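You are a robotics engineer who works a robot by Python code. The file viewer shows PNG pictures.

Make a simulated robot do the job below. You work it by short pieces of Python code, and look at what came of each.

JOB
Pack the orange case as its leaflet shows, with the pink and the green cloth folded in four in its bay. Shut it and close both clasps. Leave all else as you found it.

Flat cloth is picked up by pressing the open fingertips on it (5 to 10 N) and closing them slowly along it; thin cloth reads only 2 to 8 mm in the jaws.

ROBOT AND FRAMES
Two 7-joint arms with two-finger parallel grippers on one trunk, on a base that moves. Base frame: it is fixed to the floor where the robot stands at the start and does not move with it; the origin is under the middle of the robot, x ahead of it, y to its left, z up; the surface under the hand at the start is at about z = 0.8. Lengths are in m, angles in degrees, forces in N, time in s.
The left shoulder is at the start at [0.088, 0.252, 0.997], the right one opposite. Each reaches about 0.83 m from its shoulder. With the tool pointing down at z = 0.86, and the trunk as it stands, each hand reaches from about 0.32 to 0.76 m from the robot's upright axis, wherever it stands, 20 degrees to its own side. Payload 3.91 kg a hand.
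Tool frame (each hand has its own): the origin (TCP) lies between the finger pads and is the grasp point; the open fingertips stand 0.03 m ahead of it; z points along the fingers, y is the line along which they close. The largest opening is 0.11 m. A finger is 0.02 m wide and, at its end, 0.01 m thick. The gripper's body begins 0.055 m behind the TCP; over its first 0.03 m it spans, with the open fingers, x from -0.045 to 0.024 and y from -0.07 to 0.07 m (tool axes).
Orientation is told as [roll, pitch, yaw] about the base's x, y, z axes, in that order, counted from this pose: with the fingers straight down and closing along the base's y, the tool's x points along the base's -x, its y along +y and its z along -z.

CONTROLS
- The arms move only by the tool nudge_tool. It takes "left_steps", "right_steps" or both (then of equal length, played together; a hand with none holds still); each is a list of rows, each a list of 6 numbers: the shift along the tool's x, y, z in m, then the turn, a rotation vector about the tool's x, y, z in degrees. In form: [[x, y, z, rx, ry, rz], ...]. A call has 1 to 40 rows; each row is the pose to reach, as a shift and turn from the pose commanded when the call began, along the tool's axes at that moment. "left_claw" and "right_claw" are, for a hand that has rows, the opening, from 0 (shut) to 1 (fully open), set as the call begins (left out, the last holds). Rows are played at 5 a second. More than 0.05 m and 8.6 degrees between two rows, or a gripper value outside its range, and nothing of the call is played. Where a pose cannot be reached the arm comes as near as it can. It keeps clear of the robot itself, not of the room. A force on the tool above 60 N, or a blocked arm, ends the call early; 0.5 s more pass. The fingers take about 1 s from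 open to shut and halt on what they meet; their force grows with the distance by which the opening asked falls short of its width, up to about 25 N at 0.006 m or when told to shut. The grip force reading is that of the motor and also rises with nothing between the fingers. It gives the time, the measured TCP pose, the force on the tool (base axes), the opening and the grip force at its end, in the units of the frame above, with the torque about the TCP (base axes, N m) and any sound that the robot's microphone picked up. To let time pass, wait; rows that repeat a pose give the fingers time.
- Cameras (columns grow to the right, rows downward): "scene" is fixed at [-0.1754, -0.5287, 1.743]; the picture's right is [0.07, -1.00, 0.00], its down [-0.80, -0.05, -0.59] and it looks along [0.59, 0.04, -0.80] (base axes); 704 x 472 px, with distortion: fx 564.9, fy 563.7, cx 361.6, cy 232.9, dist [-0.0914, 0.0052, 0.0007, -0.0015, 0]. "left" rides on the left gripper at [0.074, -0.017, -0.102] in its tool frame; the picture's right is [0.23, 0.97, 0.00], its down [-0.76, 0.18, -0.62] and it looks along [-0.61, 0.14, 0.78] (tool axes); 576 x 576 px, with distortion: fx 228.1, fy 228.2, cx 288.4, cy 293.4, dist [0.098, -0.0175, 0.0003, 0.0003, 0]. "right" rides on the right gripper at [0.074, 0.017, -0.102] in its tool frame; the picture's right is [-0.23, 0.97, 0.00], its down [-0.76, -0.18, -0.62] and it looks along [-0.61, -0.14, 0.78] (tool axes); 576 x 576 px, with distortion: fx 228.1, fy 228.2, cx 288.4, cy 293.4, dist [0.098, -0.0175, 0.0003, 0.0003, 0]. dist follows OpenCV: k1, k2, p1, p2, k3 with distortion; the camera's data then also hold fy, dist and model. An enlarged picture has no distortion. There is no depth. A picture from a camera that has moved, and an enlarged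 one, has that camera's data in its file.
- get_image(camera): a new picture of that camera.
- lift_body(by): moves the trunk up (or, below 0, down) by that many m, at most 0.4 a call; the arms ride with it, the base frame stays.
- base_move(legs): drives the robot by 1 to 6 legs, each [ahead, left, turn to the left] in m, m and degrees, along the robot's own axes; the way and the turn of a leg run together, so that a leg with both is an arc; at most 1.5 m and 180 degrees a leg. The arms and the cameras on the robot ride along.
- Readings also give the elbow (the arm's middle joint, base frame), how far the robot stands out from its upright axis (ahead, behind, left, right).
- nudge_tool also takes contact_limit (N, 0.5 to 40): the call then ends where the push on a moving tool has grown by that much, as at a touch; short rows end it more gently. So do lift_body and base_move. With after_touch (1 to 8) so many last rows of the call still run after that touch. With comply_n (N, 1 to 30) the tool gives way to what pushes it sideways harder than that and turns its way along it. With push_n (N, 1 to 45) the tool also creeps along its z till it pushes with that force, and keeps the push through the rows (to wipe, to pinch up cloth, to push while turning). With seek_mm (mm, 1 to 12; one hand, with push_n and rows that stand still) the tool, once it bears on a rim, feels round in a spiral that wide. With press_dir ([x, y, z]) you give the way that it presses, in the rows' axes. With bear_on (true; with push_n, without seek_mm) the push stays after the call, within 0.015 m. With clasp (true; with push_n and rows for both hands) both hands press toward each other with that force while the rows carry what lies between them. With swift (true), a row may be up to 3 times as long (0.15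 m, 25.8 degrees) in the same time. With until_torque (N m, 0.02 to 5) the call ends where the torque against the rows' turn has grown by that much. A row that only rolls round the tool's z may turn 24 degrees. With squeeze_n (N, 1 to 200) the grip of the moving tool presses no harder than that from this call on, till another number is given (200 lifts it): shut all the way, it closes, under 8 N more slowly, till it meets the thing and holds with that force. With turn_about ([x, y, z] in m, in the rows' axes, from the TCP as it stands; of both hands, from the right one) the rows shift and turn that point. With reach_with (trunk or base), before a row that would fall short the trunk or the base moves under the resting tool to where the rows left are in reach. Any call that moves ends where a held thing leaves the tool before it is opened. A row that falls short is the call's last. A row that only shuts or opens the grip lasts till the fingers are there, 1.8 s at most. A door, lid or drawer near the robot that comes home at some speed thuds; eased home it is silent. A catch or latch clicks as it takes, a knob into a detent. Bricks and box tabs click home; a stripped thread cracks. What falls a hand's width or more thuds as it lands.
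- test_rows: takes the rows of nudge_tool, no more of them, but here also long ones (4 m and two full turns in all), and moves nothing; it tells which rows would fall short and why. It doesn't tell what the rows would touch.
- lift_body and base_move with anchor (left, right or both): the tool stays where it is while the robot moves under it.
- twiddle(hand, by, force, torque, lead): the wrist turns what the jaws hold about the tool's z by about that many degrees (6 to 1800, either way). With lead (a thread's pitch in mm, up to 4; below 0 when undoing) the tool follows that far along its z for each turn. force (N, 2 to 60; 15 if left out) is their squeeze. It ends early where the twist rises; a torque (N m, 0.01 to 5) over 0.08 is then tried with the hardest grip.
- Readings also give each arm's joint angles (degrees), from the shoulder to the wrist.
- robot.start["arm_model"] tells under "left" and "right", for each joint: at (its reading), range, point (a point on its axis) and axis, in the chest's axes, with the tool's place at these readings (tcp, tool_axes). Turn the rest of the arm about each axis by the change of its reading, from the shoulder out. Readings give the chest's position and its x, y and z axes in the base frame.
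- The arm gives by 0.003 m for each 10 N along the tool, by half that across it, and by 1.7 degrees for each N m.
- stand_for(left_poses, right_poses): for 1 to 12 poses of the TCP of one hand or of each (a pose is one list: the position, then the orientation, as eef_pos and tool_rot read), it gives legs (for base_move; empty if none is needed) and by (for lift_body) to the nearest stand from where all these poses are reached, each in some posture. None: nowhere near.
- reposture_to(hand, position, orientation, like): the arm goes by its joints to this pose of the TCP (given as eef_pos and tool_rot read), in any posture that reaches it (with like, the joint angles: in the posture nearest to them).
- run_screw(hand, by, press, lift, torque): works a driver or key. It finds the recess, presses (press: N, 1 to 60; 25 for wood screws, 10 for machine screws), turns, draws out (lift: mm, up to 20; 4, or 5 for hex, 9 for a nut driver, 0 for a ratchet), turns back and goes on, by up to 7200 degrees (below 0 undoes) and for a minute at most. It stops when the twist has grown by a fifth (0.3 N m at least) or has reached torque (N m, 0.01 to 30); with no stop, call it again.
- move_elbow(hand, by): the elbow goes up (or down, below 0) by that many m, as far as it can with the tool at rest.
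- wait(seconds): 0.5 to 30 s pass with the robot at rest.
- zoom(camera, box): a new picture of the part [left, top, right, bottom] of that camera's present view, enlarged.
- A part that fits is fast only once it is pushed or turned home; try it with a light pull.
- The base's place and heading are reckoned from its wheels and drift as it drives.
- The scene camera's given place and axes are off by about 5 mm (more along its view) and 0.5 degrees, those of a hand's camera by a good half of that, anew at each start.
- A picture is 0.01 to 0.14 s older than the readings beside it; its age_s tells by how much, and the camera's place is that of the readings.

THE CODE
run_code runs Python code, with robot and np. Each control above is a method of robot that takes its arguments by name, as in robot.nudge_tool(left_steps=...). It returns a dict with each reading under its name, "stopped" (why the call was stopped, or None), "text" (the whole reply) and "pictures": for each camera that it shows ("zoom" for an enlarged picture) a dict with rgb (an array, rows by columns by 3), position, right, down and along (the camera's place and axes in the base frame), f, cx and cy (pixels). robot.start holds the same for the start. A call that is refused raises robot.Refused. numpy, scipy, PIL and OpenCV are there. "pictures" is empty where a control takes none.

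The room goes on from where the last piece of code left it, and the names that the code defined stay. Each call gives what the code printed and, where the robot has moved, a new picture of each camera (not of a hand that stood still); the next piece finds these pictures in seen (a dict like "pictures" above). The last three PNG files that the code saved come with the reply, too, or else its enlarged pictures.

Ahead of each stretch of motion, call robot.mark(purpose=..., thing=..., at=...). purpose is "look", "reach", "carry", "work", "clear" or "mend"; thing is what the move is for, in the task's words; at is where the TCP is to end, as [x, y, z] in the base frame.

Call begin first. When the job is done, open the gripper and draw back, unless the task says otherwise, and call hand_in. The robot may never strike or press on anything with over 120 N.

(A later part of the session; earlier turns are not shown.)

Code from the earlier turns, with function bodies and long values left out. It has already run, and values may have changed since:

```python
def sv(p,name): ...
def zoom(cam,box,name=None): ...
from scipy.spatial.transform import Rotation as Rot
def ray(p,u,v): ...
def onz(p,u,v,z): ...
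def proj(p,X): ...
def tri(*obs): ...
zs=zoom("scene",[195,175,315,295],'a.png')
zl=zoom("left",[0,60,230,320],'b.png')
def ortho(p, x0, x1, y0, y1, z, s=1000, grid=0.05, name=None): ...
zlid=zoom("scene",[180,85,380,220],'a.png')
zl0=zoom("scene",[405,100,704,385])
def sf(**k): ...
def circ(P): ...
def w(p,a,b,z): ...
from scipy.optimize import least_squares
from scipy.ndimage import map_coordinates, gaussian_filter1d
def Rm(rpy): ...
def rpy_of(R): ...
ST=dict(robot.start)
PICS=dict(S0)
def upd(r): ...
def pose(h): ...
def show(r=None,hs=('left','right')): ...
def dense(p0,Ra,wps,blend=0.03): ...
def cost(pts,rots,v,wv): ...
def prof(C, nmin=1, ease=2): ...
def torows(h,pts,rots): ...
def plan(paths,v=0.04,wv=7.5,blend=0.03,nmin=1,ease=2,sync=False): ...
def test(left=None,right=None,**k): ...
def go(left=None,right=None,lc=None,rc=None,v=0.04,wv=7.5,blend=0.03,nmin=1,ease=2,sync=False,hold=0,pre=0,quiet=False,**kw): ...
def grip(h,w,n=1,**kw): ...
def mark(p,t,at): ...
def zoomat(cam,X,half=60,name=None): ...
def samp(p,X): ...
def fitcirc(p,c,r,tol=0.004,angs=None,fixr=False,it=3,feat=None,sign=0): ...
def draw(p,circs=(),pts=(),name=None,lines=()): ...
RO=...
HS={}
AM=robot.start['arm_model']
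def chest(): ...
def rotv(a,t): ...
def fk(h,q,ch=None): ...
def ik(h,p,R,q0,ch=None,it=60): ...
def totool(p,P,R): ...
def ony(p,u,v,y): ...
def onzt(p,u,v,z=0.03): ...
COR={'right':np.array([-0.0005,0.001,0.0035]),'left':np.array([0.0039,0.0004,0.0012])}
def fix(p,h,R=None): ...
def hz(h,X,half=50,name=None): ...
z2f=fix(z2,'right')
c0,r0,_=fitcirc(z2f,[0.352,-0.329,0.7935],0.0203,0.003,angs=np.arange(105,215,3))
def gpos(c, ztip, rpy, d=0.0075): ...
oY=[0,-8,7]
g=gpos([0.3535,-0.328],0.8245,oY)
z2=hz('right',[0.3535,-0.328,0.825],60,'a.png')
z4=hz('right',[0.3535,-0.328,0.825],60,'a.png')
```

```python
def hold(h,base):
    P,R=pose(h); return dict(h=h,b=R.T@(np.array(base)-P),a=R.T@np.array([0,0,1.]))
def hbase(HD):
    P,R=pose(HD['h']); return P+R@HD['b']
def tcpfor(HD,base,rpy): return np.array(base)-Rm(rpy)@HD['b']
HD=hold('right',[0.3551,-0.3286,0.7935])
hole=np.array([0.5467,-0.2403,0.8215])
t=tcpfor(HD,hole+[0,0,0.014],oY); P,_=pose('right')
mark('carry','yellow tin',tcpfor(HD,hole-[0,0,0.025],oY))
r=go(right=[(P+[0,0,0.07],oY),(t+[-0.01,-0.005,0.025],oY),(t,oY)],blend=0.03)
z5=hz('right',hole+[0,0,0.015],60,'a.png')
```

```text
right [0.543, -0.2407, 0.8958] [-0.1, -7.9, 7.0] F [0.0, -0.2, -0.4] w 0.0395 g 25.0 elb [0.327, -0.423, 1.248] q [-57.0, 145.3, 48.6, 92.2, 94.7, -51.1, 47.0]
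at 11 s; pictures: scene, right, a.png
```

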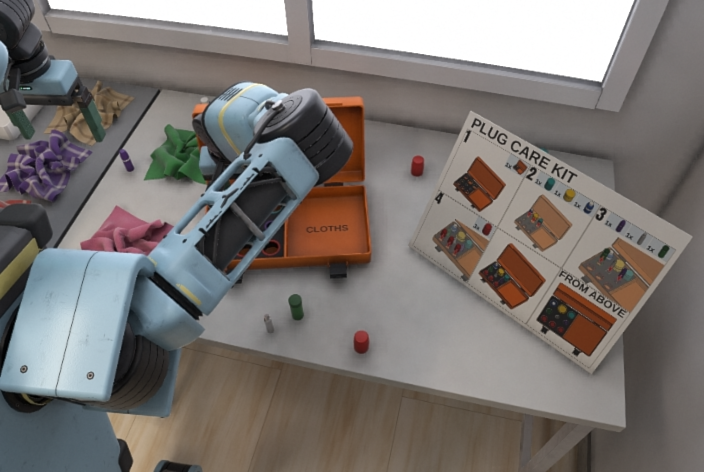

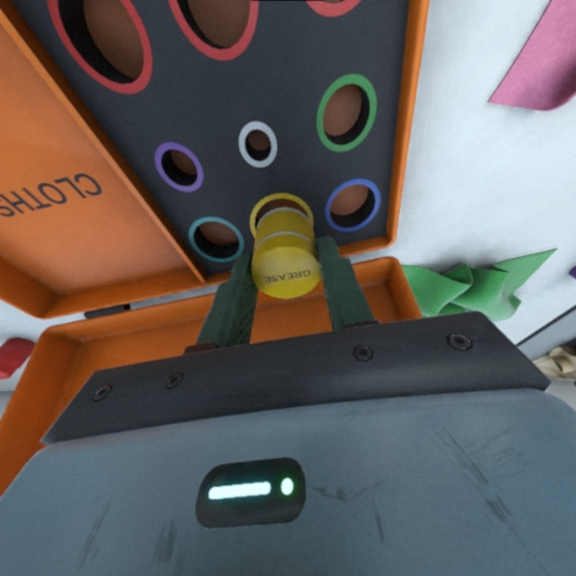

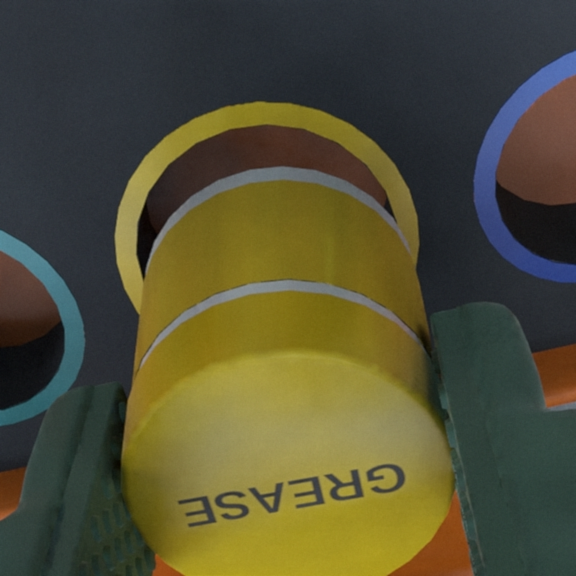

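```python
C0=HS['silver'].copy(); PAT={k:(v-C0)*[1,1,0] for k,v in HS.items()}
def holepos(x,k): return np.array([x[0],x[1],x[2]])+Rot.from_euler('z',x[3],degrees=True).apply(PAT[k])
def edgepts(p,c,r,tol,angs,feat=lambda I:I.max(-1),sign=-1,thr=0.0):
    angs=np.radians(angs); rr=np.linspace(r-tol,r+tol,41); D=np.stack([np.cos(angs),np.sin(angs),0*angs],1)
    I=samp(p,(c+D[:,None]*rr[None,:,None]).reshape(-1,3)).reshape(len(angs),-1,3)
    ok=~np.isnan(I).any((1,2)); I=np.nan_to_num(I)
    g=sign*gaussian_filter1d(feat(I),max(1,0.00025/(rr[1]-rr[0])),axis=1,order=1,mode='nearest')
    j=g.argmax(1); ok&=(j>1)&(j<39)&(g.max(1)/(rr[1]-rr[0])*0.001>thr)
    X=(c+D*rr[j][:,None])[ok]
    return proj(p,X) if len(X) else np.zeros((0,2))
def fitcase(p,x0,keys=None,name=None):
    x=np.array(x0,float); keys=keys or list(PAT)
    for tol in (0.003,0.0015,0.001):
        obs=[]
        for k in keys:
            uv=edgepts(p,holepos(x,k),RO[k],tol,np.arange(0,360,8),thr=15)
            if len(uv)>4: obs.append((k,np.array([ray(p,*q)[1] for q in uv])))
        o=np.array(p['position'])
        def f(x):
            return np.concatenate([np.linalg.norm((o+d*((x[2]-o[2])/d[:,2])[:,None]-holepos(x,k))[:,:2],axis=1)-RO[k] for k,d in obs])
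        s=least_squares(f,x,loss='cauchy',f_scale=0.0002,x_scale=[1e-3,1e-3,1e-3,1]); x=s.x
    e=f(x); print('case',x,'n',len(e),'inl',round(float(np.mean(np.abs(e)<0.0004)),2))
    if name: draw(p,[(holepos(x,k),RO[k]) for k in keys],name=name)
    return x
z6=fix(zoom('right',[140,60,400,320]),'right')
CX=fitcase(z6,np.r_[hole-PAT['yellow'],0],name='a.png')
hy=holepos(CX,'yellow'); print('hole',hy, fitcirc(z5,hy,RO['yellow'],0.001,angs=np.arange(90,270,4),feat=lambda I:I.max(-1),sign=-1,fixr=True))
b=hbase(HD); print('held',b)
print(fitcirc(z5,b,0.0200,0.002,angs=np.arange(125,240,3),fixr=True), fitcirc(z5,b+[0,0,0.0455],0.0209,0.002,angs=np.arange(-60,60,3),fixr=True))
PICS['scene']=robot.get_image(camera='scene')['pictures']['scene']
zbay=zoom('scene',[270,170,390,290],'b.png')
```

```text
case [ 0.4953 -0.2506  0.8216  0.5829] n 267 inl 0.94
hole [ 0.5486 -0.2429  0.8216] (array([ 0.5487, -0.2428,  0.8216]), np.float64(0.02479670669946335), 1.0)
held [ 0.5475 -0.2411  0.8351]
(array([ 0.5474, -0.2409,  0.8351]), 0.02, 0.9743589743589743) (array([ 0.5477, -0.2406,  0.8806]), 0.0209, 1.0)
at 11 s; pictures: a.png, b.png
```

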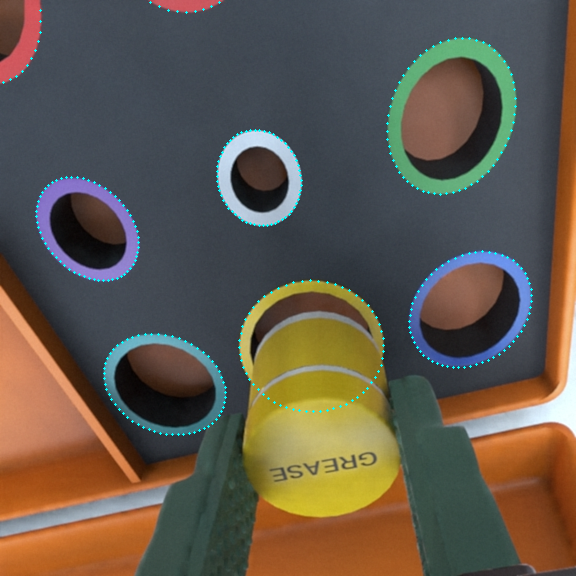

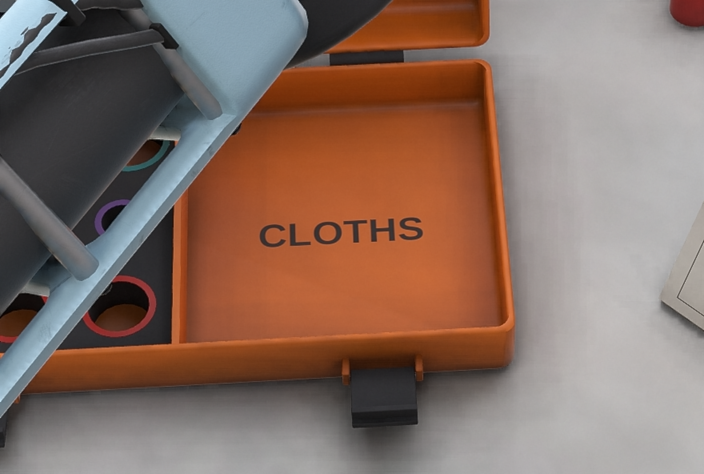

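```python
def insert(HD,b,hole,depth=0.029,lim=6):
    h=HD['h']; P,R=pose(h); d=np.array(hole)-np.array(b)
    w=[(P+d+[0,0,0.004],R),(P+d-[0,0,depth],R)]
    r=go(**{h:w},v=0.005,blend=0.002,ease=1,contact_limit=lim)
    P2,_=pose(h); print('base depth under foam',round(hole[2]-(b[2]+P2[2]-P[2]),4)); return r
r=insert(HD,[0.5475,-0.2409,0.8351],[0.5487,-0.2428,0.8216])
```

```text
STOPPED: stopped in row 7 (right hand): the force on the tool changed by as much as was asked; the commanded pose now lies on the row's line, as far along as the tool got
right [0.5438, -0.2423, 0.8764] [-0.1, -7.9, 7.0] F [0.1, -0.1, -0.5] w 0.0395 g 24.7 elb [0.3309, -0.419, 1.2369] q [-59.2, 146.0, 47.9, 90.6, 93.9, -49.2, 47.0]
base depth under foam 0.0059
at 13 s; pictures: scene, right
```

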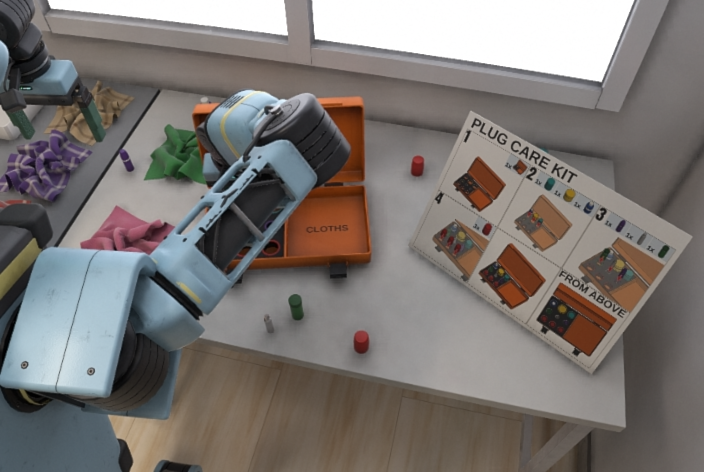

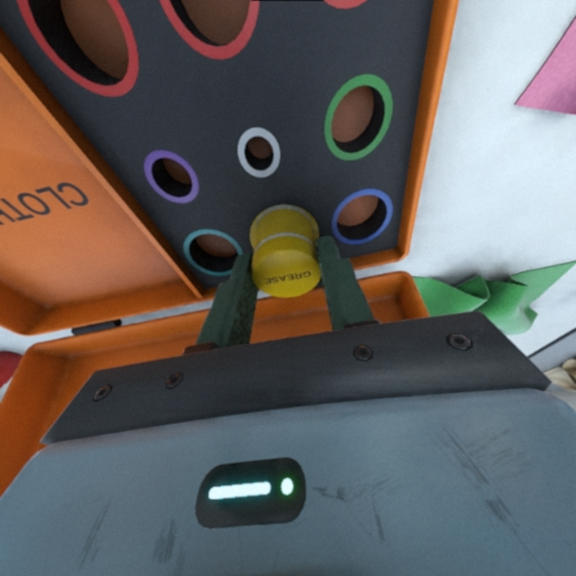

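```python
print(r['text'])
z5=hz('right',hbase(HD)+[0,0,0.02],60,'a.png')
z6=fix(zoom('right',[140,60,400,320]),'right')
CX=fitcase(z6,CX); hy=holepos(CX,'yellow'); b=hbase(HD); print(hy,b)
print(fitcirc(z5,b+[0,0,0.0455],0.0209,0.002,angs=np.arange(-60,60,3),fixr=True))
draw(z5,[(b,0.02),(b+[0,0,0.0455],0.0209),(hy,0.0213)],name='b.png');
```

```text
clock: 12.8
left_eef_pos: [0.4302, -0.0194, 1.1649]
left_tool_rot: [0.1, -0.3, -0.3]
left_ft_force: [-0.3, 0.0, -0.4]
left_wrist_torque: [0.0, -0.03, -0.01]
left_gripper_width: 0.11
left_grip_force: 0.1
left_joint angles: [119.2, 8.0, -75.0, 89.7, -80.4, 106.3, -95.9]
left_elbow: [0.371, 0.27, 1.2638]
right_eef_pos: [0.5438, -0.2423, 0.8764]
right_tool_rot: [-0.1, -7.9, 7.0]
right_ft_force: [0.1, -0.1, -0.5]
right_wrist_torque: [0.02, 0.02, 0.01]
right_gripper_width: 0.0395
right_grip_force: 24.7
right_joint angles: [-59.2, 146.0, 47.9, 90.6, 93.9, -49.2, 47.0]
right_elbow: [0.3309, -0.419, 1.2369]
right joints allow a turn about the tool's z of: [120.0, -220.0]
trunk travel left (down, up): [-0.457, 0.057]
robot x, y, heading: [0.0008, -0.0034, 0.1]
stands out: [0.58, 0.28, 0.34, 0.5]
chest position: [0.025, -0.0001, 1.2068]
chest axes: [[0.9426, 0.0, -0.3338], [0.0, 1.0, 0.0], [0.3338, 0.0, 0.9426]]
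stopped in row 7 (right hand): the force on the tool changed by as much as was asked; the commanded pose now lies on the row's line, as far along as the tool got
case [ 0.4954 -0.2504  0.8217  0.6251] n 246 inl 0.93
[ 0.5487 -0.2427  0.8217] [ 0.5483 -0.2427  0.8157]
(array([ 0.548 , -0.2424,  0.8612]), 0.0209, 0.95)
at 13 s; pictures: a.png, b.png
```

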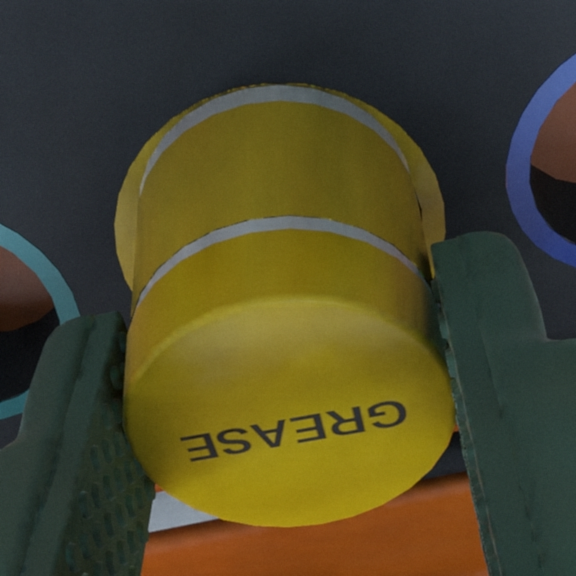

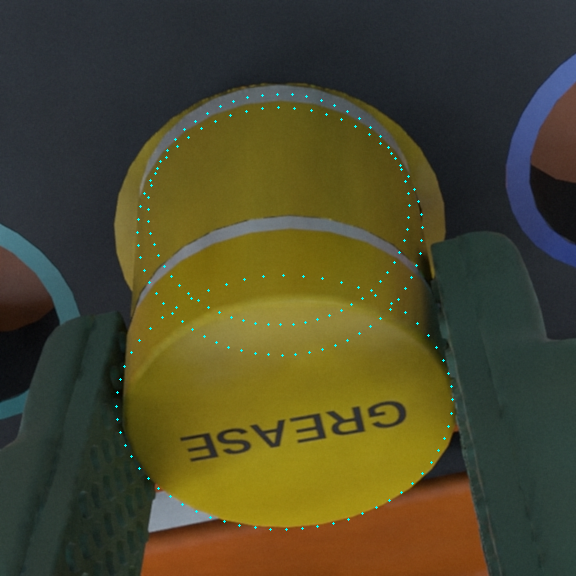

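```python
for z in (0.8217,0.823):
    c=onz(z5,280,205,z)
    res=fitcirc(z5,[0.5435,-0.2428,z],0.0193,0.002,angs=np.arange(120,245,3),feat=lambda I:I[...,2],sign=-1); print(res)
    print(fitcirc(z5,res[0],0.0193,0.001,angs=np.arange(120,245,3),feat=lambda I:I[...,2],sign=-1,fixr=True))
for z in (0.863,0.865,0.867):
    print(fitcirc(z5,onz(z5,290,410,z),0.020,0.002,angs=np.arange(-70,70,3)))
print('mid band',[circ([onz(z5,u,v,z) for u,v in ((140,290),(175,252),(220,227),(290,215),(350,226),(395,251),(418,272))]) for z in (0.845,0.85)])
# hole depth from the floor's outline in the green hole
print('scene: table',tri((zs,153,383),(zl,249,125)))
hb=holepos(CX,'blue'); 
for d in (0.02,0.025,0.03): print(d,fitcirc(z6,hb-[0,0,d],0.0163,0.004,angs=np.arange(-20,60,4),fixr=True),hb)
```

```text
(array([ 0.5449, -0.2425,  0.8217]), np.float64(0.02073786377864986), 1.0)
(array([ 0.5433, -0.2422,  0.8217]), 0.0193, 0.9047619047619048)
(array([ 0.5441, -0.2424,  0.823 ]), np.float64(0.020543197086946116), 1.0)
(array([ 0.5427, -0.2425,  0.823 ]), 0.0193, 0.8571428571428571)
(array([ 0.5455, -0.2421,  0.863 ]), np.float64(0.02133333398832633), 0.9361702127659575)
(array([ 0.5438, -0.2419,  0.865 ]), np.float64(0.020908449142253545), 0.9361702127659575)
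(array([ 0.5421, -0.2418,  0.867 ]), np.float64(0.02049063158414784), 0.9361702127659575)
mid band [(array([ 0.5515, -0.2428]), np.float64(0.021677537708648116), np.float64(5.5138463287863645e-05)), (array([ 0.5475, -0.2424]), np.float64(0.02077355527674989), np.float64(5.283911532669726e-05))]
scene: table (array([ 0.4027, -0.179 ,  0.803 ]), [0.0024, 0.0024])
0.02 (array([ 0.5404, -0.1898,  0.8017]), 0.0163, 1.0) [ 0.5411 -0.1893  0.8217]
0.025 (array([ 0.5435, -0.1883,  0.7967]), 0.0163, 1.0) [ 0.5411 -0.1893  0.8217]
0.03 (array([ 0.5407, -0.1873,  0.7917]), 0.0163, 0.85) [ 0.5411 -0.1893  0.8217]
at 13 s; pictures: none, as the robot has not moved
```

```python
P,R=pose('right'); d=np.array([0.0046,-0.0003,0])
mark('mend','yellow tin',P+d-[0,0,0.021])
r=go(right=[(P+[0.001,0,0.002],R),(P+d+[0,0,0.002],R),(P+d-[0,0,0.025],R)],v=0.005,blend=0.001,ease=1,contact_limit=6)
print(pose('right')[0]-P)
z5=hz('right',hbase(HD)+[0,0,0.03],60,'a.png')
```

```text
STOPPED: stopped in row 8 (right hand): the force on the tool changed by as much as was asked; the commanded pose now lies on the row's line, as far along as the tool got
right [0.5483, -0.2424, 0.8584] [-0.2, -7.9, 7.0] F [0.5, -0.3, 0.4] w 0.0395 g 24.9 elb [0.334, -0.4159, 1.2221] q [-62.4, 146.6, 49.2, 87.9, 92.6, -48.7, 46.4]
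[ 0.0045 -0.0001 -0.018 ]
at 15 s; pictures: scene, right, a.png
```

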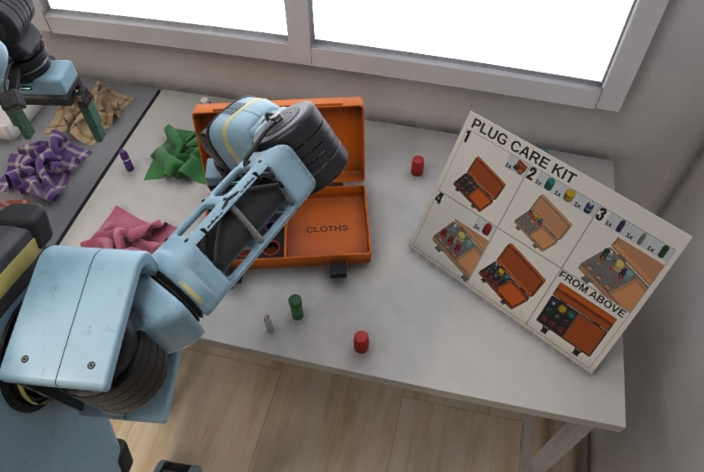

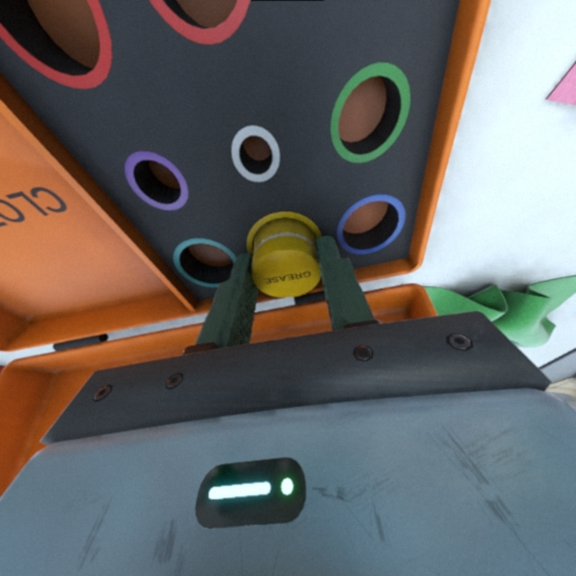

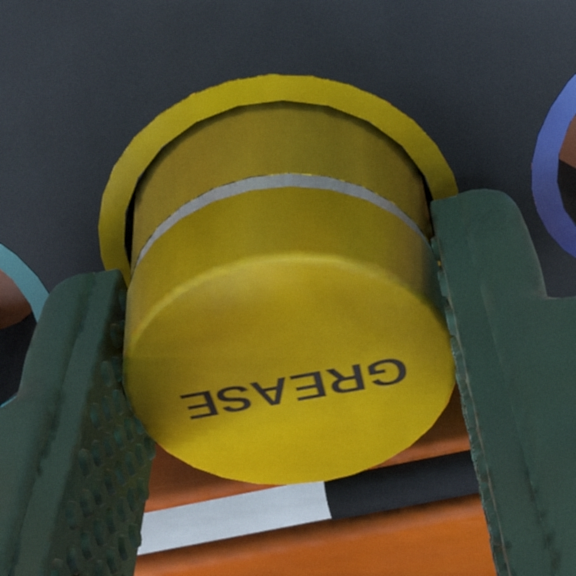

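```python
ZT=0.7995
P,R=pose('right')
mark('clear','yellow tin',[0.46,-0.45,1.10])
test(right=[(P+[0,0,0.05],R),([0.50,-0.29,1.0],[0,-6,0]),([0.46,-0.45,1.10],[0,0,-15])])
sc=PICS['scene']
for yy in (-0.10,-0.13,-0.16):
    print(yy,[ony(sc,u,v,yy).round(3) for u,v in ((176,365),(168,412),(120,440),(130,465))])
zoom('scene',[0,300,256,472],'a.png')
def sweep(h,p,rpy,ch,n=150,seed=0):
    rs=np.random.RandomState(seed); rg=np.array(AM[h]['range']); out=[]
    for i in range(n):
        q,e,pts=ik(h,np.array(p),Rm(rpy),rs.uniform(rg[:,0],rg[:,1]),ch)
        if e<5e-4: out.append((q,pts))
    return out
def chest_at(x,y,hd):
    cp,cR=chest(); b=np.array(ST['robot x, y, heading']); Rb=Rot.from_euler('z',b[2],degrees=True).as_matrix(); Rn=Rot.from_euler('z',hd,degrees=True).as_matrix()
    return Rn@Rb.T@(cp-[b[0],b[1],0])+[x,y,0], Rn@Rb.T@cR
def segdist(a,b,c,d):
    A=np.linspace(a,b,40)[:,None];B=np.linspace(c,d,60)[None]; return np.linalg.norm(A-B,axis=2).min()
LT=(np.array([0.645,-0.685,1.03]),np.array([0.385,-1.03,1.03]))
for base in ((0.18,-0.33,0),(0.18,-0.33,10)):
    out=sweep('right',[0.715,-0.87,0.865],[0,-5,-25],chest_at(*base),60)
    print(base)
    for q,pts in sorted(out,key=lambda o:o[1][3][2])[::3]: print(q.round(0),pts[3].round(2),round(segdist(pts[3],pts[5],*LT),3))
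```

```text
11 rows: every row is in reach
-0.1 [array([ 0.278, -0.1  ,  0.614]), array([ 0.183, -0.1  ,  0.59 ]), array([ 0.068, -0.1  ,  0.78 ]), array([ 0.044, -0.1  ,  0.709])]
-0.13 [array([ 0.247, -0.13 ,  0.693]), array([ 0.158, -0.13 ,  0.67 ]), array([ 0.051, -0.13 ,  0.847]), array([ 0.029, -0.13 ,  0.782])]
-0.16 [array([ 0.215, -0.16 ,  0.772]), array([ 0.133, -0.16 ,  0.751]), array([ 0.034, -0.16 ,  0.915]), array([ 0.013, -0.16 ,  0.854])]
(0.18, -0.33, 0)
[  58.   27.   13.   64.   12. -103.    1.] [ 0.43 -0.74  0.99] 0.01
[ 64.  13.  36.  64. 164. 102. 165.] [ 0.46 -0.67  0.99] 0.008
[  57.   34.    2.   64. -155.  100. -171.] [ 0.41 -0.77  1.  ] 0.006
[ 57.  38.  -5.  64.  32. -98.  12.] [ 0.41 -0.78  1.01] 0.002
[  59.   46.  -20.   64. -133.   93. -161.] [ 0.4  -0.81  1.03] 0.013
[ 64.  52. -34.  64.  57. -87.  23.] [ 0.39 -0.83  1.06] 0.027
[ 86.  -0.  79.  64. 119.  85. 143.] [ 0.53 -0.61  1.07] 0.034
[ 88.  -1.  82.  64. -64. -83. -38.] [ 0.53 -0.6   1.08] 0.038
[ 99.  -1. 101.  64.  99.  72. 139.] [ 0.55 -0.61  1.13] 0.065
[103.   1. 108.  64.  91.  67. 138.] [ 0.55 -0.61  1.15] 0.075
[ 112.   57. -125.   64.  -76.   57. -151.] [ 0.42 -0.84  1.19] 0.098
[ 119.   54. -139.   64.  -66.   52. -154.] [ 0.44 -0.83  1.21] 0.106
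[ 122.   51. -146.   64.  -60.   49. -155.] [ 0.44 -0.83  1.22] 0.11
[122.  15. 147.  64.  44.  43. 150.] [ 0.54 -0.68  1.24] 0.113
[-52. 145.   1.  64. 163. -38.   4.] [ 0.49 -0.77  1.26] 0.12
[-52. 145.  -0.  64. 164. -38.   3.] [ 0.49 -0.77  1.26] 0.12
(0.18, -0.33, 10)
[  47.   29.   33.   75.    7. -108.   -5.] [ 0.45 -0.71  0.96] 0.023
[  43.   35.   25.   75.   19. -106.    3.] [ 0.43 -0.74  0.97] 0.02
[  63.   14.   57.   75.  -28. -104.  -28.] [ 0.51 -0.63  0.98] 0.013
[ 77.   8.  75.  75. -50. -94. -41.] [ 0.55 -0.59  1.03] 0.012
[  38.   62.  -10.   75. -120.   87. -154.] [ 0.39 -0.84  1.06] 0.027
[  39.   65.  -15.   75. -117.   85. -153.] [ 0.39 -0.85  1.07] 0.034
[ 92.   7.  95.  75. 110.  80. 131.] [ 0.58 -0.58  1.1 ] 0.05
[101.   8. 106.  75.  99.  71. 129.] [ 0.59 -0.59  1.14] 0.073
[110.  12. 118.  75.  86.  60. 129.] [ 0.6  -0.61  1.19] 0.096
[-66. 104.  57.  75.  97. -58.  32.] [ 0.42 -0.86  1.19] 0.1
[ 127.   73. -142.   75.  103.  -53.   31.] [ 0.43 -0.86  1.21] 0.108
[-41. 117.  11.  75. 123. -42.  25.] [ 0.47 -0.83  1.25] 0.122
[129.  28. 146.  75.  41.  36. 144.] [ 0.57 -0.69  1.27] 0.126
[-48. 147. -28.  75.  27.  33. 153.] [ 0.55 -0.71  1.28] 0.128
[-41. 134. -12.  75. 164. -31.   1.] [ 0.52 -0.77  1.28] 0.13
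[-46. 143. -23.  75.  16.  31. 160.] [ 0.54 -0.73  1.29] 0.129
at 15 s; pictures: scene, a.png
```

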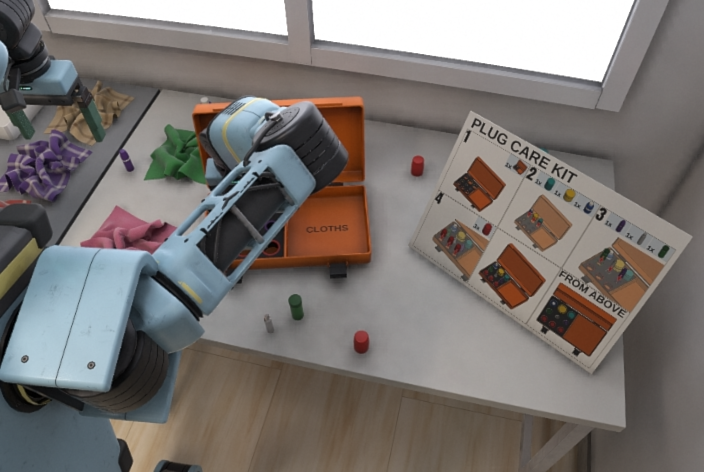

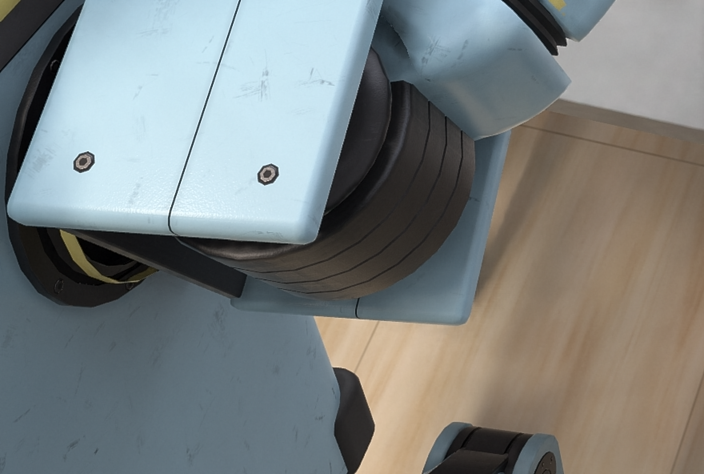

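```python
P,R=pose('right')
w=[(P+[0,0,0.05],R),([0.505,-0.30,1.0],[0,-6,0]),([0.452,-0.575,1.115],[0,-5,-31])]
rr=test(right=w,blend=0.05)
if 'every row' in rr['text']:
    mark('clear','yellow tin',w[-1][0])
    grip('right',0.054)
    r=go(right=w,blend=0.05)
```

```text
14 rows: every row is in reach
right [0.5481, -0.2424, 0.8583] [-0.2, -8.0, 7.0] F [0.2, -0.3, -0.1] w 0.0536 g 0.1 elb [0.334, -0.4159, 1.2221] q [-62.4, 146.6, 49.2, 88.0, 92.5, -48.6, 46.5]
right [0.4518, -0.5762, 1.1139] [0.1, -4.5, -31.3] F [-0.2, 0.0, 0.0] w 0.0536 g 0.1 elb [0.131, -0.5662, 1.2751] q [-18.5, 106.3, 42.0, 83.9, 99.9, -90.4, 36.0]
at 19 s; pictures: scene, right
```

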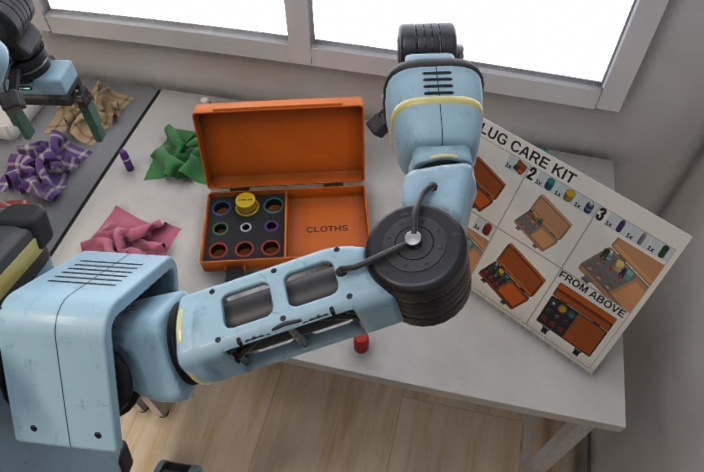

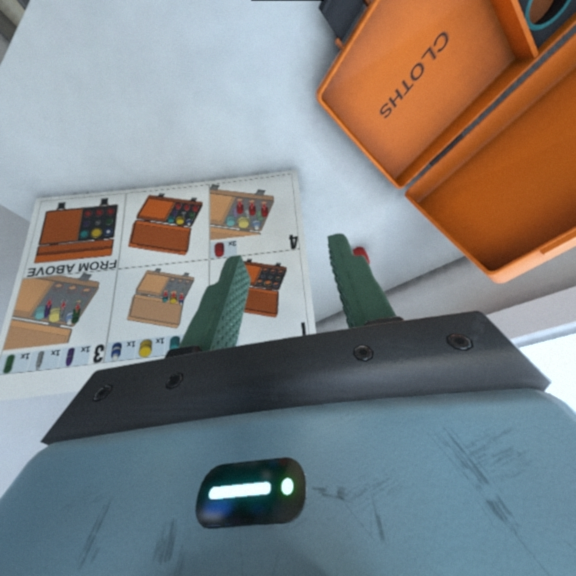

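```python
PICS.update(seen); p=fix(PICS['right'],'right')
print('3',tri((p,99,352),(zl0,481,191)),'1',tri((p,303,328),(zl0,262,67)),'4',tri((p,294,241),(zl0,216,165)),'lid TR',tri((p,497,282),(zlid,643,78)))
print('BL',tri((p,297,171),(zl0,167,243)),'BR',tri((p,37,198),(zl0,465,450)))
A=tri((p,297,171),(zl0,167,243))[0];B=tri((p,37,198),(zl0,465,450))[0];C=tri((p,99,352),(zl0,481,191))[0]
n=np.cross(B-A,C-A)
def onplane(p,u,v,A,n):
    o,d=ray(p,u,v); return o+d*((A-o)@n)/(d@n)
print('TL',onplane(zl0,268,26,A,n),'TR',onplane(zl0,637,228,A,n))
```

```text
3 (array([ 0.4172, -0.8863,  1.0232]), [0.0021, 0.0021]) 1 (array([ 0.5853, -0.6721,  1.0181]), [0.0046, 0.0046]) 4 (array([ 0.5231, -0.6282,  0.9186]), [0.0026, 0.0026]) lid TR (array([ 0.6564, -0.4763,  1.0238]), [0.0003, 0.0003])
BL (array([ 0.4854, -0.5797,  0.8078]), [0.0001, 0.0001]) BR (array([ 0.2314, -0.9097,  0.8064]), [0.0, 0.0])
TL [ 0.6108 -0.6739  1.0631] TR [ 0.3535 -1.0072  1.0607]
at 19 s; pictures: none, as the robot has not moved
```

```python
LT=(np.array([0.611,-0.674,1.062]),np.array([0.354,-1.007,1.062]))
mark('reach','teal tin',[0.69,-0.85,1.114])
r=upd(robot.base_move(legs=[[0.168,-0.32,6]])); print(r['text'])
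```

```text
clock: 22.3
left_eef_pos: [0.6227, -0.2842, 1.1649]
left_tool_rot: [0.1, -0.3, 6.4]
left_ft_force: [-0.6, 0.4, -0.1]
left_wrist_torque: [-0.03, -0.09, -0.01]
left_gripper_width: 0.11
left_grip_force: 0.0
left_joint angles: [119.3, 8.0, -74.9, 89.7, -80.4, 106.4, -95.9]
left_elbow: [0.5311, -0.0052, 1.264]
right_eef_pos: [0.7091, -0.8348, 1.1147]
right_tool_rot: [0.0, -4.6, -24.5]
right_ft_force: [-0.1, -0.1, 0.2]
right_wrist_torque: [0.03, -0.01, -0.01]
right_gripper_width: 0.0536
right_grip_force: 0.1
right_joint angles: [-18.5, 106.5, 42.0, 83.8, 99.9, -90.4, 36.0]
right_elbow: [0.39, -0.8621, 1.275]
trunk travel left (down, up): [-0.456, 0.058]
robot x, y, heading: [0.1944, -0.3164, 6.5]
stands out: [0.5, 0.28, 0.34, 0.64]
chest position: [0.218, -0.3116, 1.2063]
chest axes: [[0.9359, 0.109, -0.335], [-0.1159, 0.9933, -0.0006], [0.3327, 0.0393, 0.9422]]
at 22 s; pictures: scene, right, left
```

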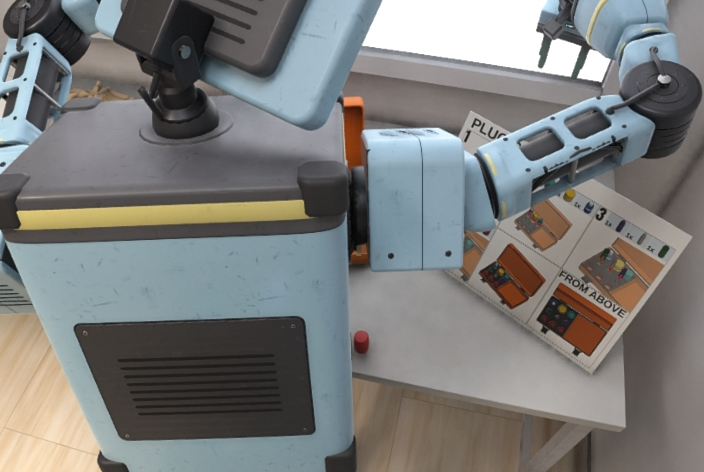

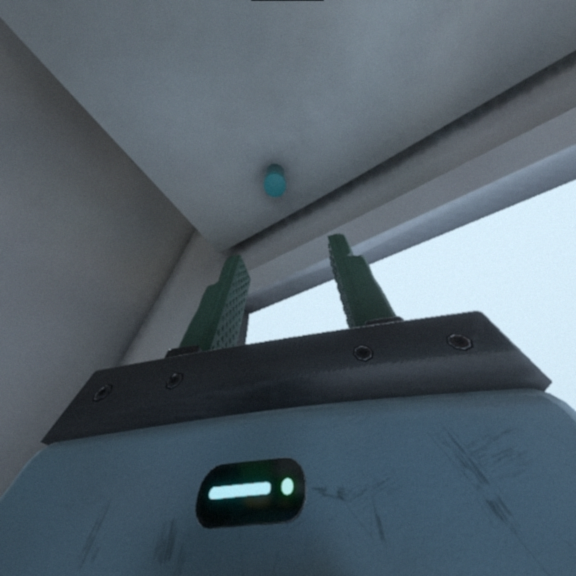

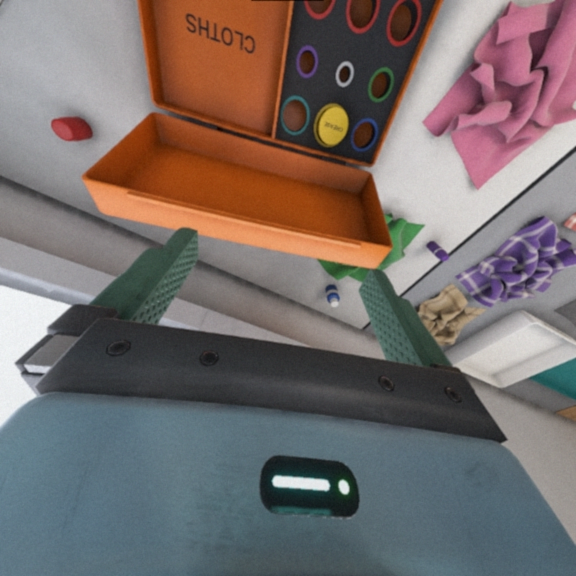

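```python
PICS.update(seen)
zt=fix(zoom('right',[235,140,315,220],'a.png'),'right')
zk=fix(zoom('left',[260,0,440,180]),'left')
CL=fitcase(zk,np.r_[onz(fix(PICS['left'],'left'),345,74,0.826),0],name='b.png')
zb=fix(zoom('left',[293,255,373,335],'c.png'),'left')
pr=fix(PICS['right'],'right')
print('table far edge',onz(pr,230,250,ZT),onz(pr,570,53,ZT),'wall base?',onz(pr,400,178,ZT))
```

```text
case [ 0.5009 -0.2465  0.8299 -0.5678] n 351 inl 0.98
table far edge [ 0.7783 -1.0306  0.7995] [ 0.8496 -0.5159  0.7995] wall base? [ 0.8591 -0.7117  0.7995]
at 22 s; pictures: a.png, b.png, c.png
```

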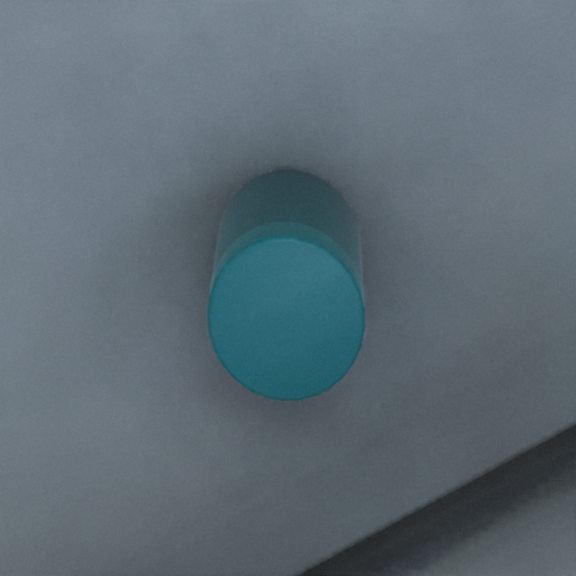

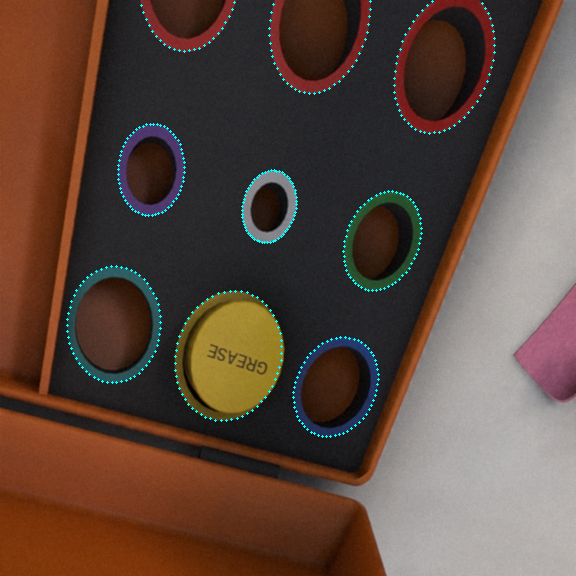

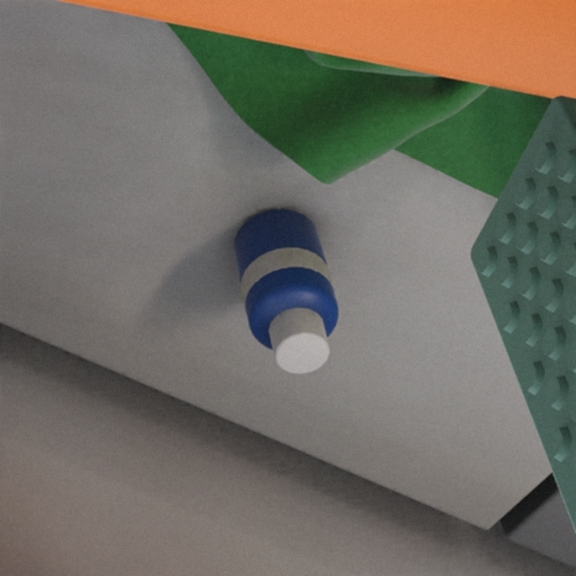

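```python
for z in (0.85,0.86,0.87): print(fitcirc(zt,onz(zt,286,319,z),0.0167,0.002))
print(fitcirc(zt,onz(zt,289,238,ZT),0.0165,0.002,angs=np.arange(110,210,4),fixr=True))
print('blue',onz(zb,302,353,0.875),fitcirc(zb,onz(zb,277,243,0.8075),0.015,0.003,angs=np.arange(140,280,4),fixr=True))
oT=[0,-6,-25]
def simik(h,wps,**k):
    T,pts,rots=dense(*pose(h),wps); q=np.array(ST[h+'_joint angles']); out=[]
    for i in range(0,len(T),20):
        q,e,P=ik(h,pts[i],rots[i].as_matrix(),q); out.append((q,e,P))
    return out
w=[([0.722,-0.872,0.93],oT),([0.722,-0.872,0.865],oT)]
test(right=w)
for q,e,P in simik('right',w)[::4]: print(q.round(0),round(e,4),P[3].round(2),round(segdist(P[3],P[5],*LT),3))
```

```text
(array([ 0.728 , -0.8672,  0.85  ]), np.float64(0.016008934179955688), 0.9583333333333334)
(array([ 0.7257, -0.8649,  0.86  ]), np.float64(0.015559975009821475), 0.9583333333333334)
(array([ 0.7223, -0.8616,  0.87  ]), np.float64(0.016191275904662225), 0.6666666666666666)
(array([ 0.7283, -0.8679,  0.7995]), 0.0165, 0.96)
blue [ 0.8384 -0.094   0.875 ] (array([ 0.8452, -0.0897,  0.8075]), 0.015, 0.8)
9 rows: every row is in reach
[-19. 107.  42.  84. 100. -90.  36.] 0.0 [ 0.39 -0.86  1.28] 0.22
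[-26. 105.  39.  83.  98. -80.  35.] 0.0 [ 0.39 -0.86  1.26] 0.186
[-36. 106.  37.  80. 100. -68.  32.] 0.0 [ 0.41 -0.86  1.24] 0.152
[-45. 109.  36.  76. 103. -59.  31.] 0.0001 [ 0.42 -0.85  1.23] 0.129
[-49. 110.  36.  74. 105. -55.  30.] 0.0001 [ 0.43 -0.85  1.22] 0.118
[-54. 112.  37.  72. 107. -51.  29.] 0.0001 [ 0.44 -0.84  1.22] 0.106
at 22 s; pictures: scene
```

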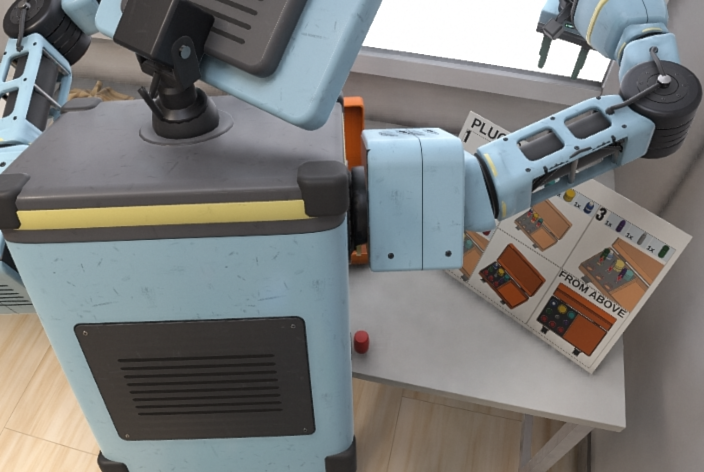

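```python
oB=[0,-15,-3]
gT=gpos([0.728,-0.8675],0.833,oT); gB=gpos([0.843,-0.091],0.840,oB)
wl=[([0.74,-0.12,1.13],[0,-12,0]),(gB+[-0.005,0,0.13],oB),(gB+[0,0,0.055],oB)]
wr=[(gT+[-0.004,0.004,0.14],oT),(gT+[0,0,0.04],oT)]
rr=test(left=wl+[(gB,oB)],right=wr+[(gT,oT)],blend=0.06)
LID=(np.array([0.635,-0.15,1.024]),np.array([0.68,-0.475,1.024]))
for q,e,P in simik('left',wl+[(gB,oB)])[::5]: print(q.round(0),round(e,4),P[3].round(2),round(segdist(P[3],P[5],*LID),3))
```

```text
15 rows: every row is in reach
[119.   8. -75.  90. -80. 106. -96.] 0.0 [ 0.53 -0.    1.26] 0.285
[ 117.   19.  -77.   90.  -88.  103. -112.] 0.0 [0.52 0.06 1.25] 0.283
[ 115.   26.  -78.   86.  -96.   97. -128.] 0.0 [0.5  0.1  1.23] 0.279
[ 109.   25.  -81.   77. -101.   89. -137.] 0.0 [0.51 0.09 1.2 ] 0.238
[ 104.   21.  -83.   65. -105.   80. -146.] 0.0 [0.51 0.07 1.17] 0.199
[ 101.   20.  -84.   61. -106.   76. -147.] 0.0001 [0.52 0.06 1.16] 0.178
[  98.   19.  -85.   58. -108.   73. -148.] 0.0001 [0.52 0.05 1.14] 0.157
[  96.   17.  -86.   56. -109.   70. -149.] 0.0 [0.51 0.05 1.12] 0.143
[  94.   16.  -86.   53. -109.   67. -150.] 0.0 [0.51 0.04 1.11] 0.131
at 22 s; pictures: scene
```

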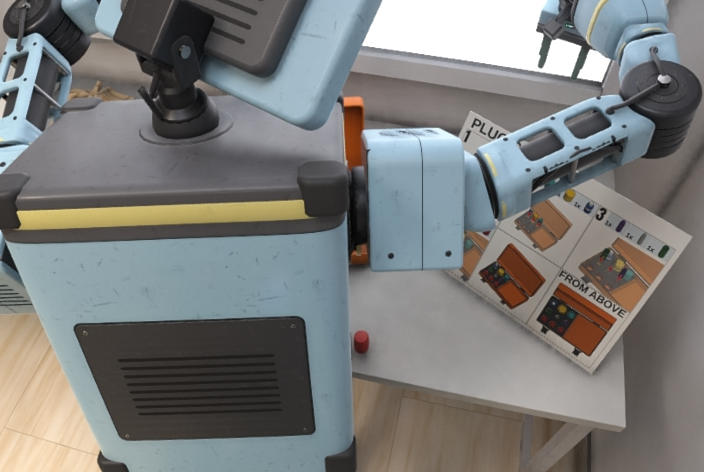

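```python
mark('reach','teal tin and blue bottle',gT)
r=go(left=wl,right=wr,lc=0.058,blend=0.06)
for h,L in(('right',LT),('left',LID)):
    P=fk(h,ST[h+'_joint angles'])[2]; print(h,'clear',segdist(P[3],P[5],*L))
zt2=hz('right',[0.728,-0.8675,0.83],45,'a.png')
zb2=hz('left',[0.843,-0.091,0.84],50,'b.png')
```

```text
left [0.8375, -0.0911, 0.9233] [-0.1, -14.9, -3.1] F [-0.3, -0.1, 0.2] w 0.058 g 0.1 elb [0.5181, 0.0539, 1.1499] q [101.1, 18.6, -91.1, 58.3, -102.9, 69.7, -147.7]
right [0.7259, -0.867, 0.9024] [0.1, -5.6, -25.0] F [-0.1, 0.0, 0.1] w 0.0536 g 0.1 elb [0.4331, -0.8492, 1.2302] q [-46.7, 110.6, 35.2, 75.1, 105.1, -56.5, 30.3]
right clear 0.12518899229321595
left clear 0.1595364192081801
at 25 s; pictures: scene, right, left, a.png, b.png
```

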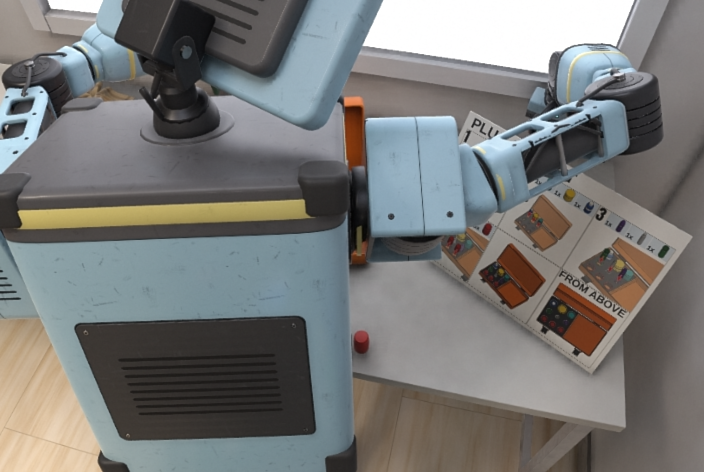

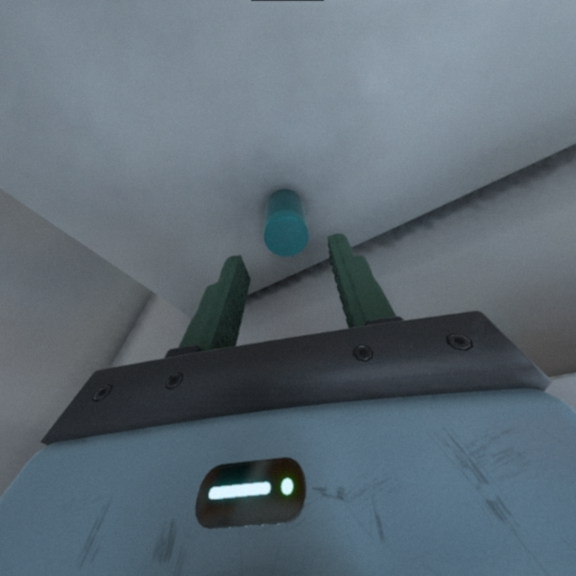

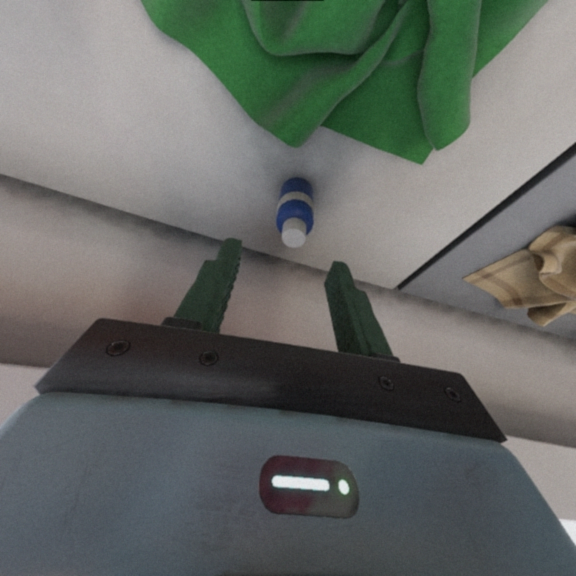

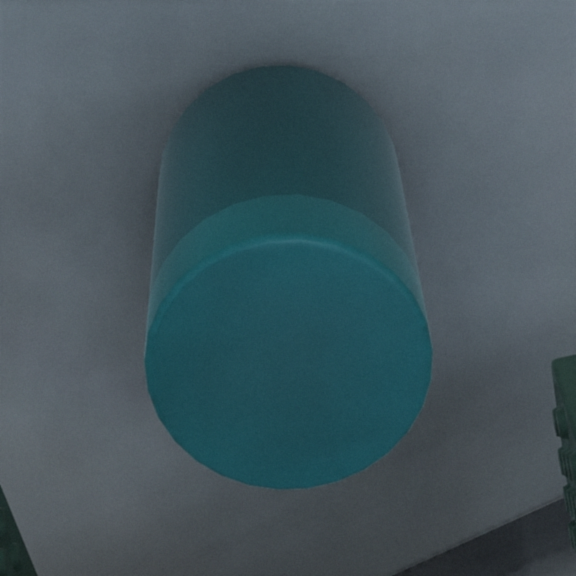

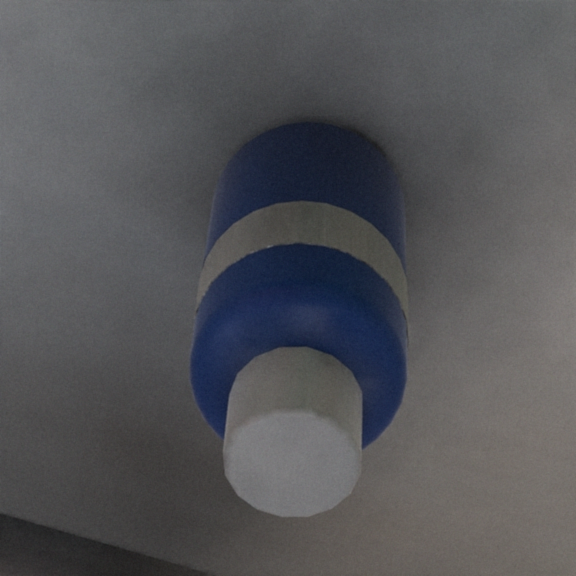

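```python
def topc(p,uv,z,r,tol=0.002,angs=None):
    c,rr,q=fitcirc(p,onz(p,*uv,z),r,tol,angs=angs); return tuple(proj(p,c)[0]),rr,q
a=topc(zt,(286,319),0.85,0.016); b=topc(zt2,(288,362),0.85,0.016,angs=np.arange(-130,80,4)); print(a,b)
Xt,e=tri((zt,*a[0]),(zt2,*b[0])); print('teal top',Xt,e, fitcirc(zt2,Xt,0.016,0.001,angs=np.arange(-130,80,4)))
for z in (0.796,0.80,0.804): print(fitcirc(zt2,[Xt[0],Xt[1],z],0.0162,0.003,angs=np.arange(105,205,4),fixr=True))
Xb,e=tri((zb,302,353),(zb2,292,464)); print('blue top',Xb,e)
for z in (0.80,0.804,0.808): print(fitcirc(zb2,[Xb[0],Xb[1],z],0.015,0.004,angs=np.arange(125,235,4),feat=lambda I:I[...,2]-I[...,0],sign=-1))
for z in (0.845,0.85,0.855): print(circ([onz(zb2,u,v,z) for u,v in ((191,360),(198,400),(222,438),(366,447),(395,418),(407,375))]))
```

```text
((np.float64(285.43692330178334), np.float64(321.75946345853686)), np.float64(0.016005467098582256), 0.9583333333333334) ((np.float64(288.08263478948186), np.float64(369.12734370713054)), np.float64(0.01588936829261735), 1.0)
teal top [ 0.7293 -0.8682  0.8448] [0.0002, 0.0002] (array([ 0.7293, -0.8681,  0.8448]), np.float64(0.01645520648584282), 1.0)
(array([ 0.7288, -0.8683,  0.796 ]), 0.0162, 0.96)
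(array([ 0.7278, -0.8674,  0.8   ]), 0.0162, 1.0)
(array([ 0.7267, -0.8665,  0.804 ]), 0.0162, 0.96)
blue top [ 0.8479 -0.0874  0.8637] [0.0008, 0.0008]
(array([ 0.8513, -0.0871,  0.8   ]), np.float64(0.015465510073783498), 1.0)
(array([ 0.8491, -0.0874,  0.804 ]), np.float64(0.0151780561147029), 1.0)
(array([ 0.8468, -0.0877,  0.808 ]), np.float64(0.0148822496043018), 1.0)
(array([ 0.8495, -0.087 ]), np.float64(0.0150782939299829), np.float64(0.00013573148120812735))
(array([ 0.8459, -0.0875]), np.float64(0.014595438884382002), np.float64(0.00013138492642865809))
(array([ 0.8423, -0.088 ]), np.float64(0.01411258383877187), np.float64(0.00012703837164919))
at 25 s; pictures: none, as the robot has not moved
```

```python
oB=[0,-11,-3]
gT=gpos([0.7293,-0.8681],0.829,oT); gB=gpos([0.849,-0.0873],0.8335,oB,d=0.006)
wl=[(gB+[0,0,0.035],oB),(gB,oB)]; wr=[(gT+[0,0,0.025],oT),(gT,oT)]
rr=test(left=wl,right=wr)
if 'fall short' not in rr['text']:
    mark('reach','teal tin and blue bottle',gT)
    r=go(left=wl,right=wr,v=0.02,blend=0.01)
    zt3=hz('right',[0.7293,-0.8681,0.825],50,'a.png')
    zb3=hz('left',[0.849,-0.0873,0.835],50,'b.png')
```

```text
4 rows: every row is in reach
left [0.8443, -0.0871, 0.864] [0.3, -11.2, -3.1] F [-0.3, 0.3, 0.3] w 0.058 g 0.0 elb [0.5238, 0.015, 1.12] q [96.1, 11.7, -91.4, 42.8, -101.0, 67.2, -156.3]
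right [0.7274, -0.8679, 0.8588] [-0.1, -6.3, -25.0] F [0.2, 0.0, 0.1] w 0.0536 g 0.1 elb [0.4498, -0.84, 1.2148] q [-54.7, 113.5, 35.5, 71.8, 107.9, -49.3, 29.3]
at 27 s; pictures: scene, right, left, a.png, b.png
```

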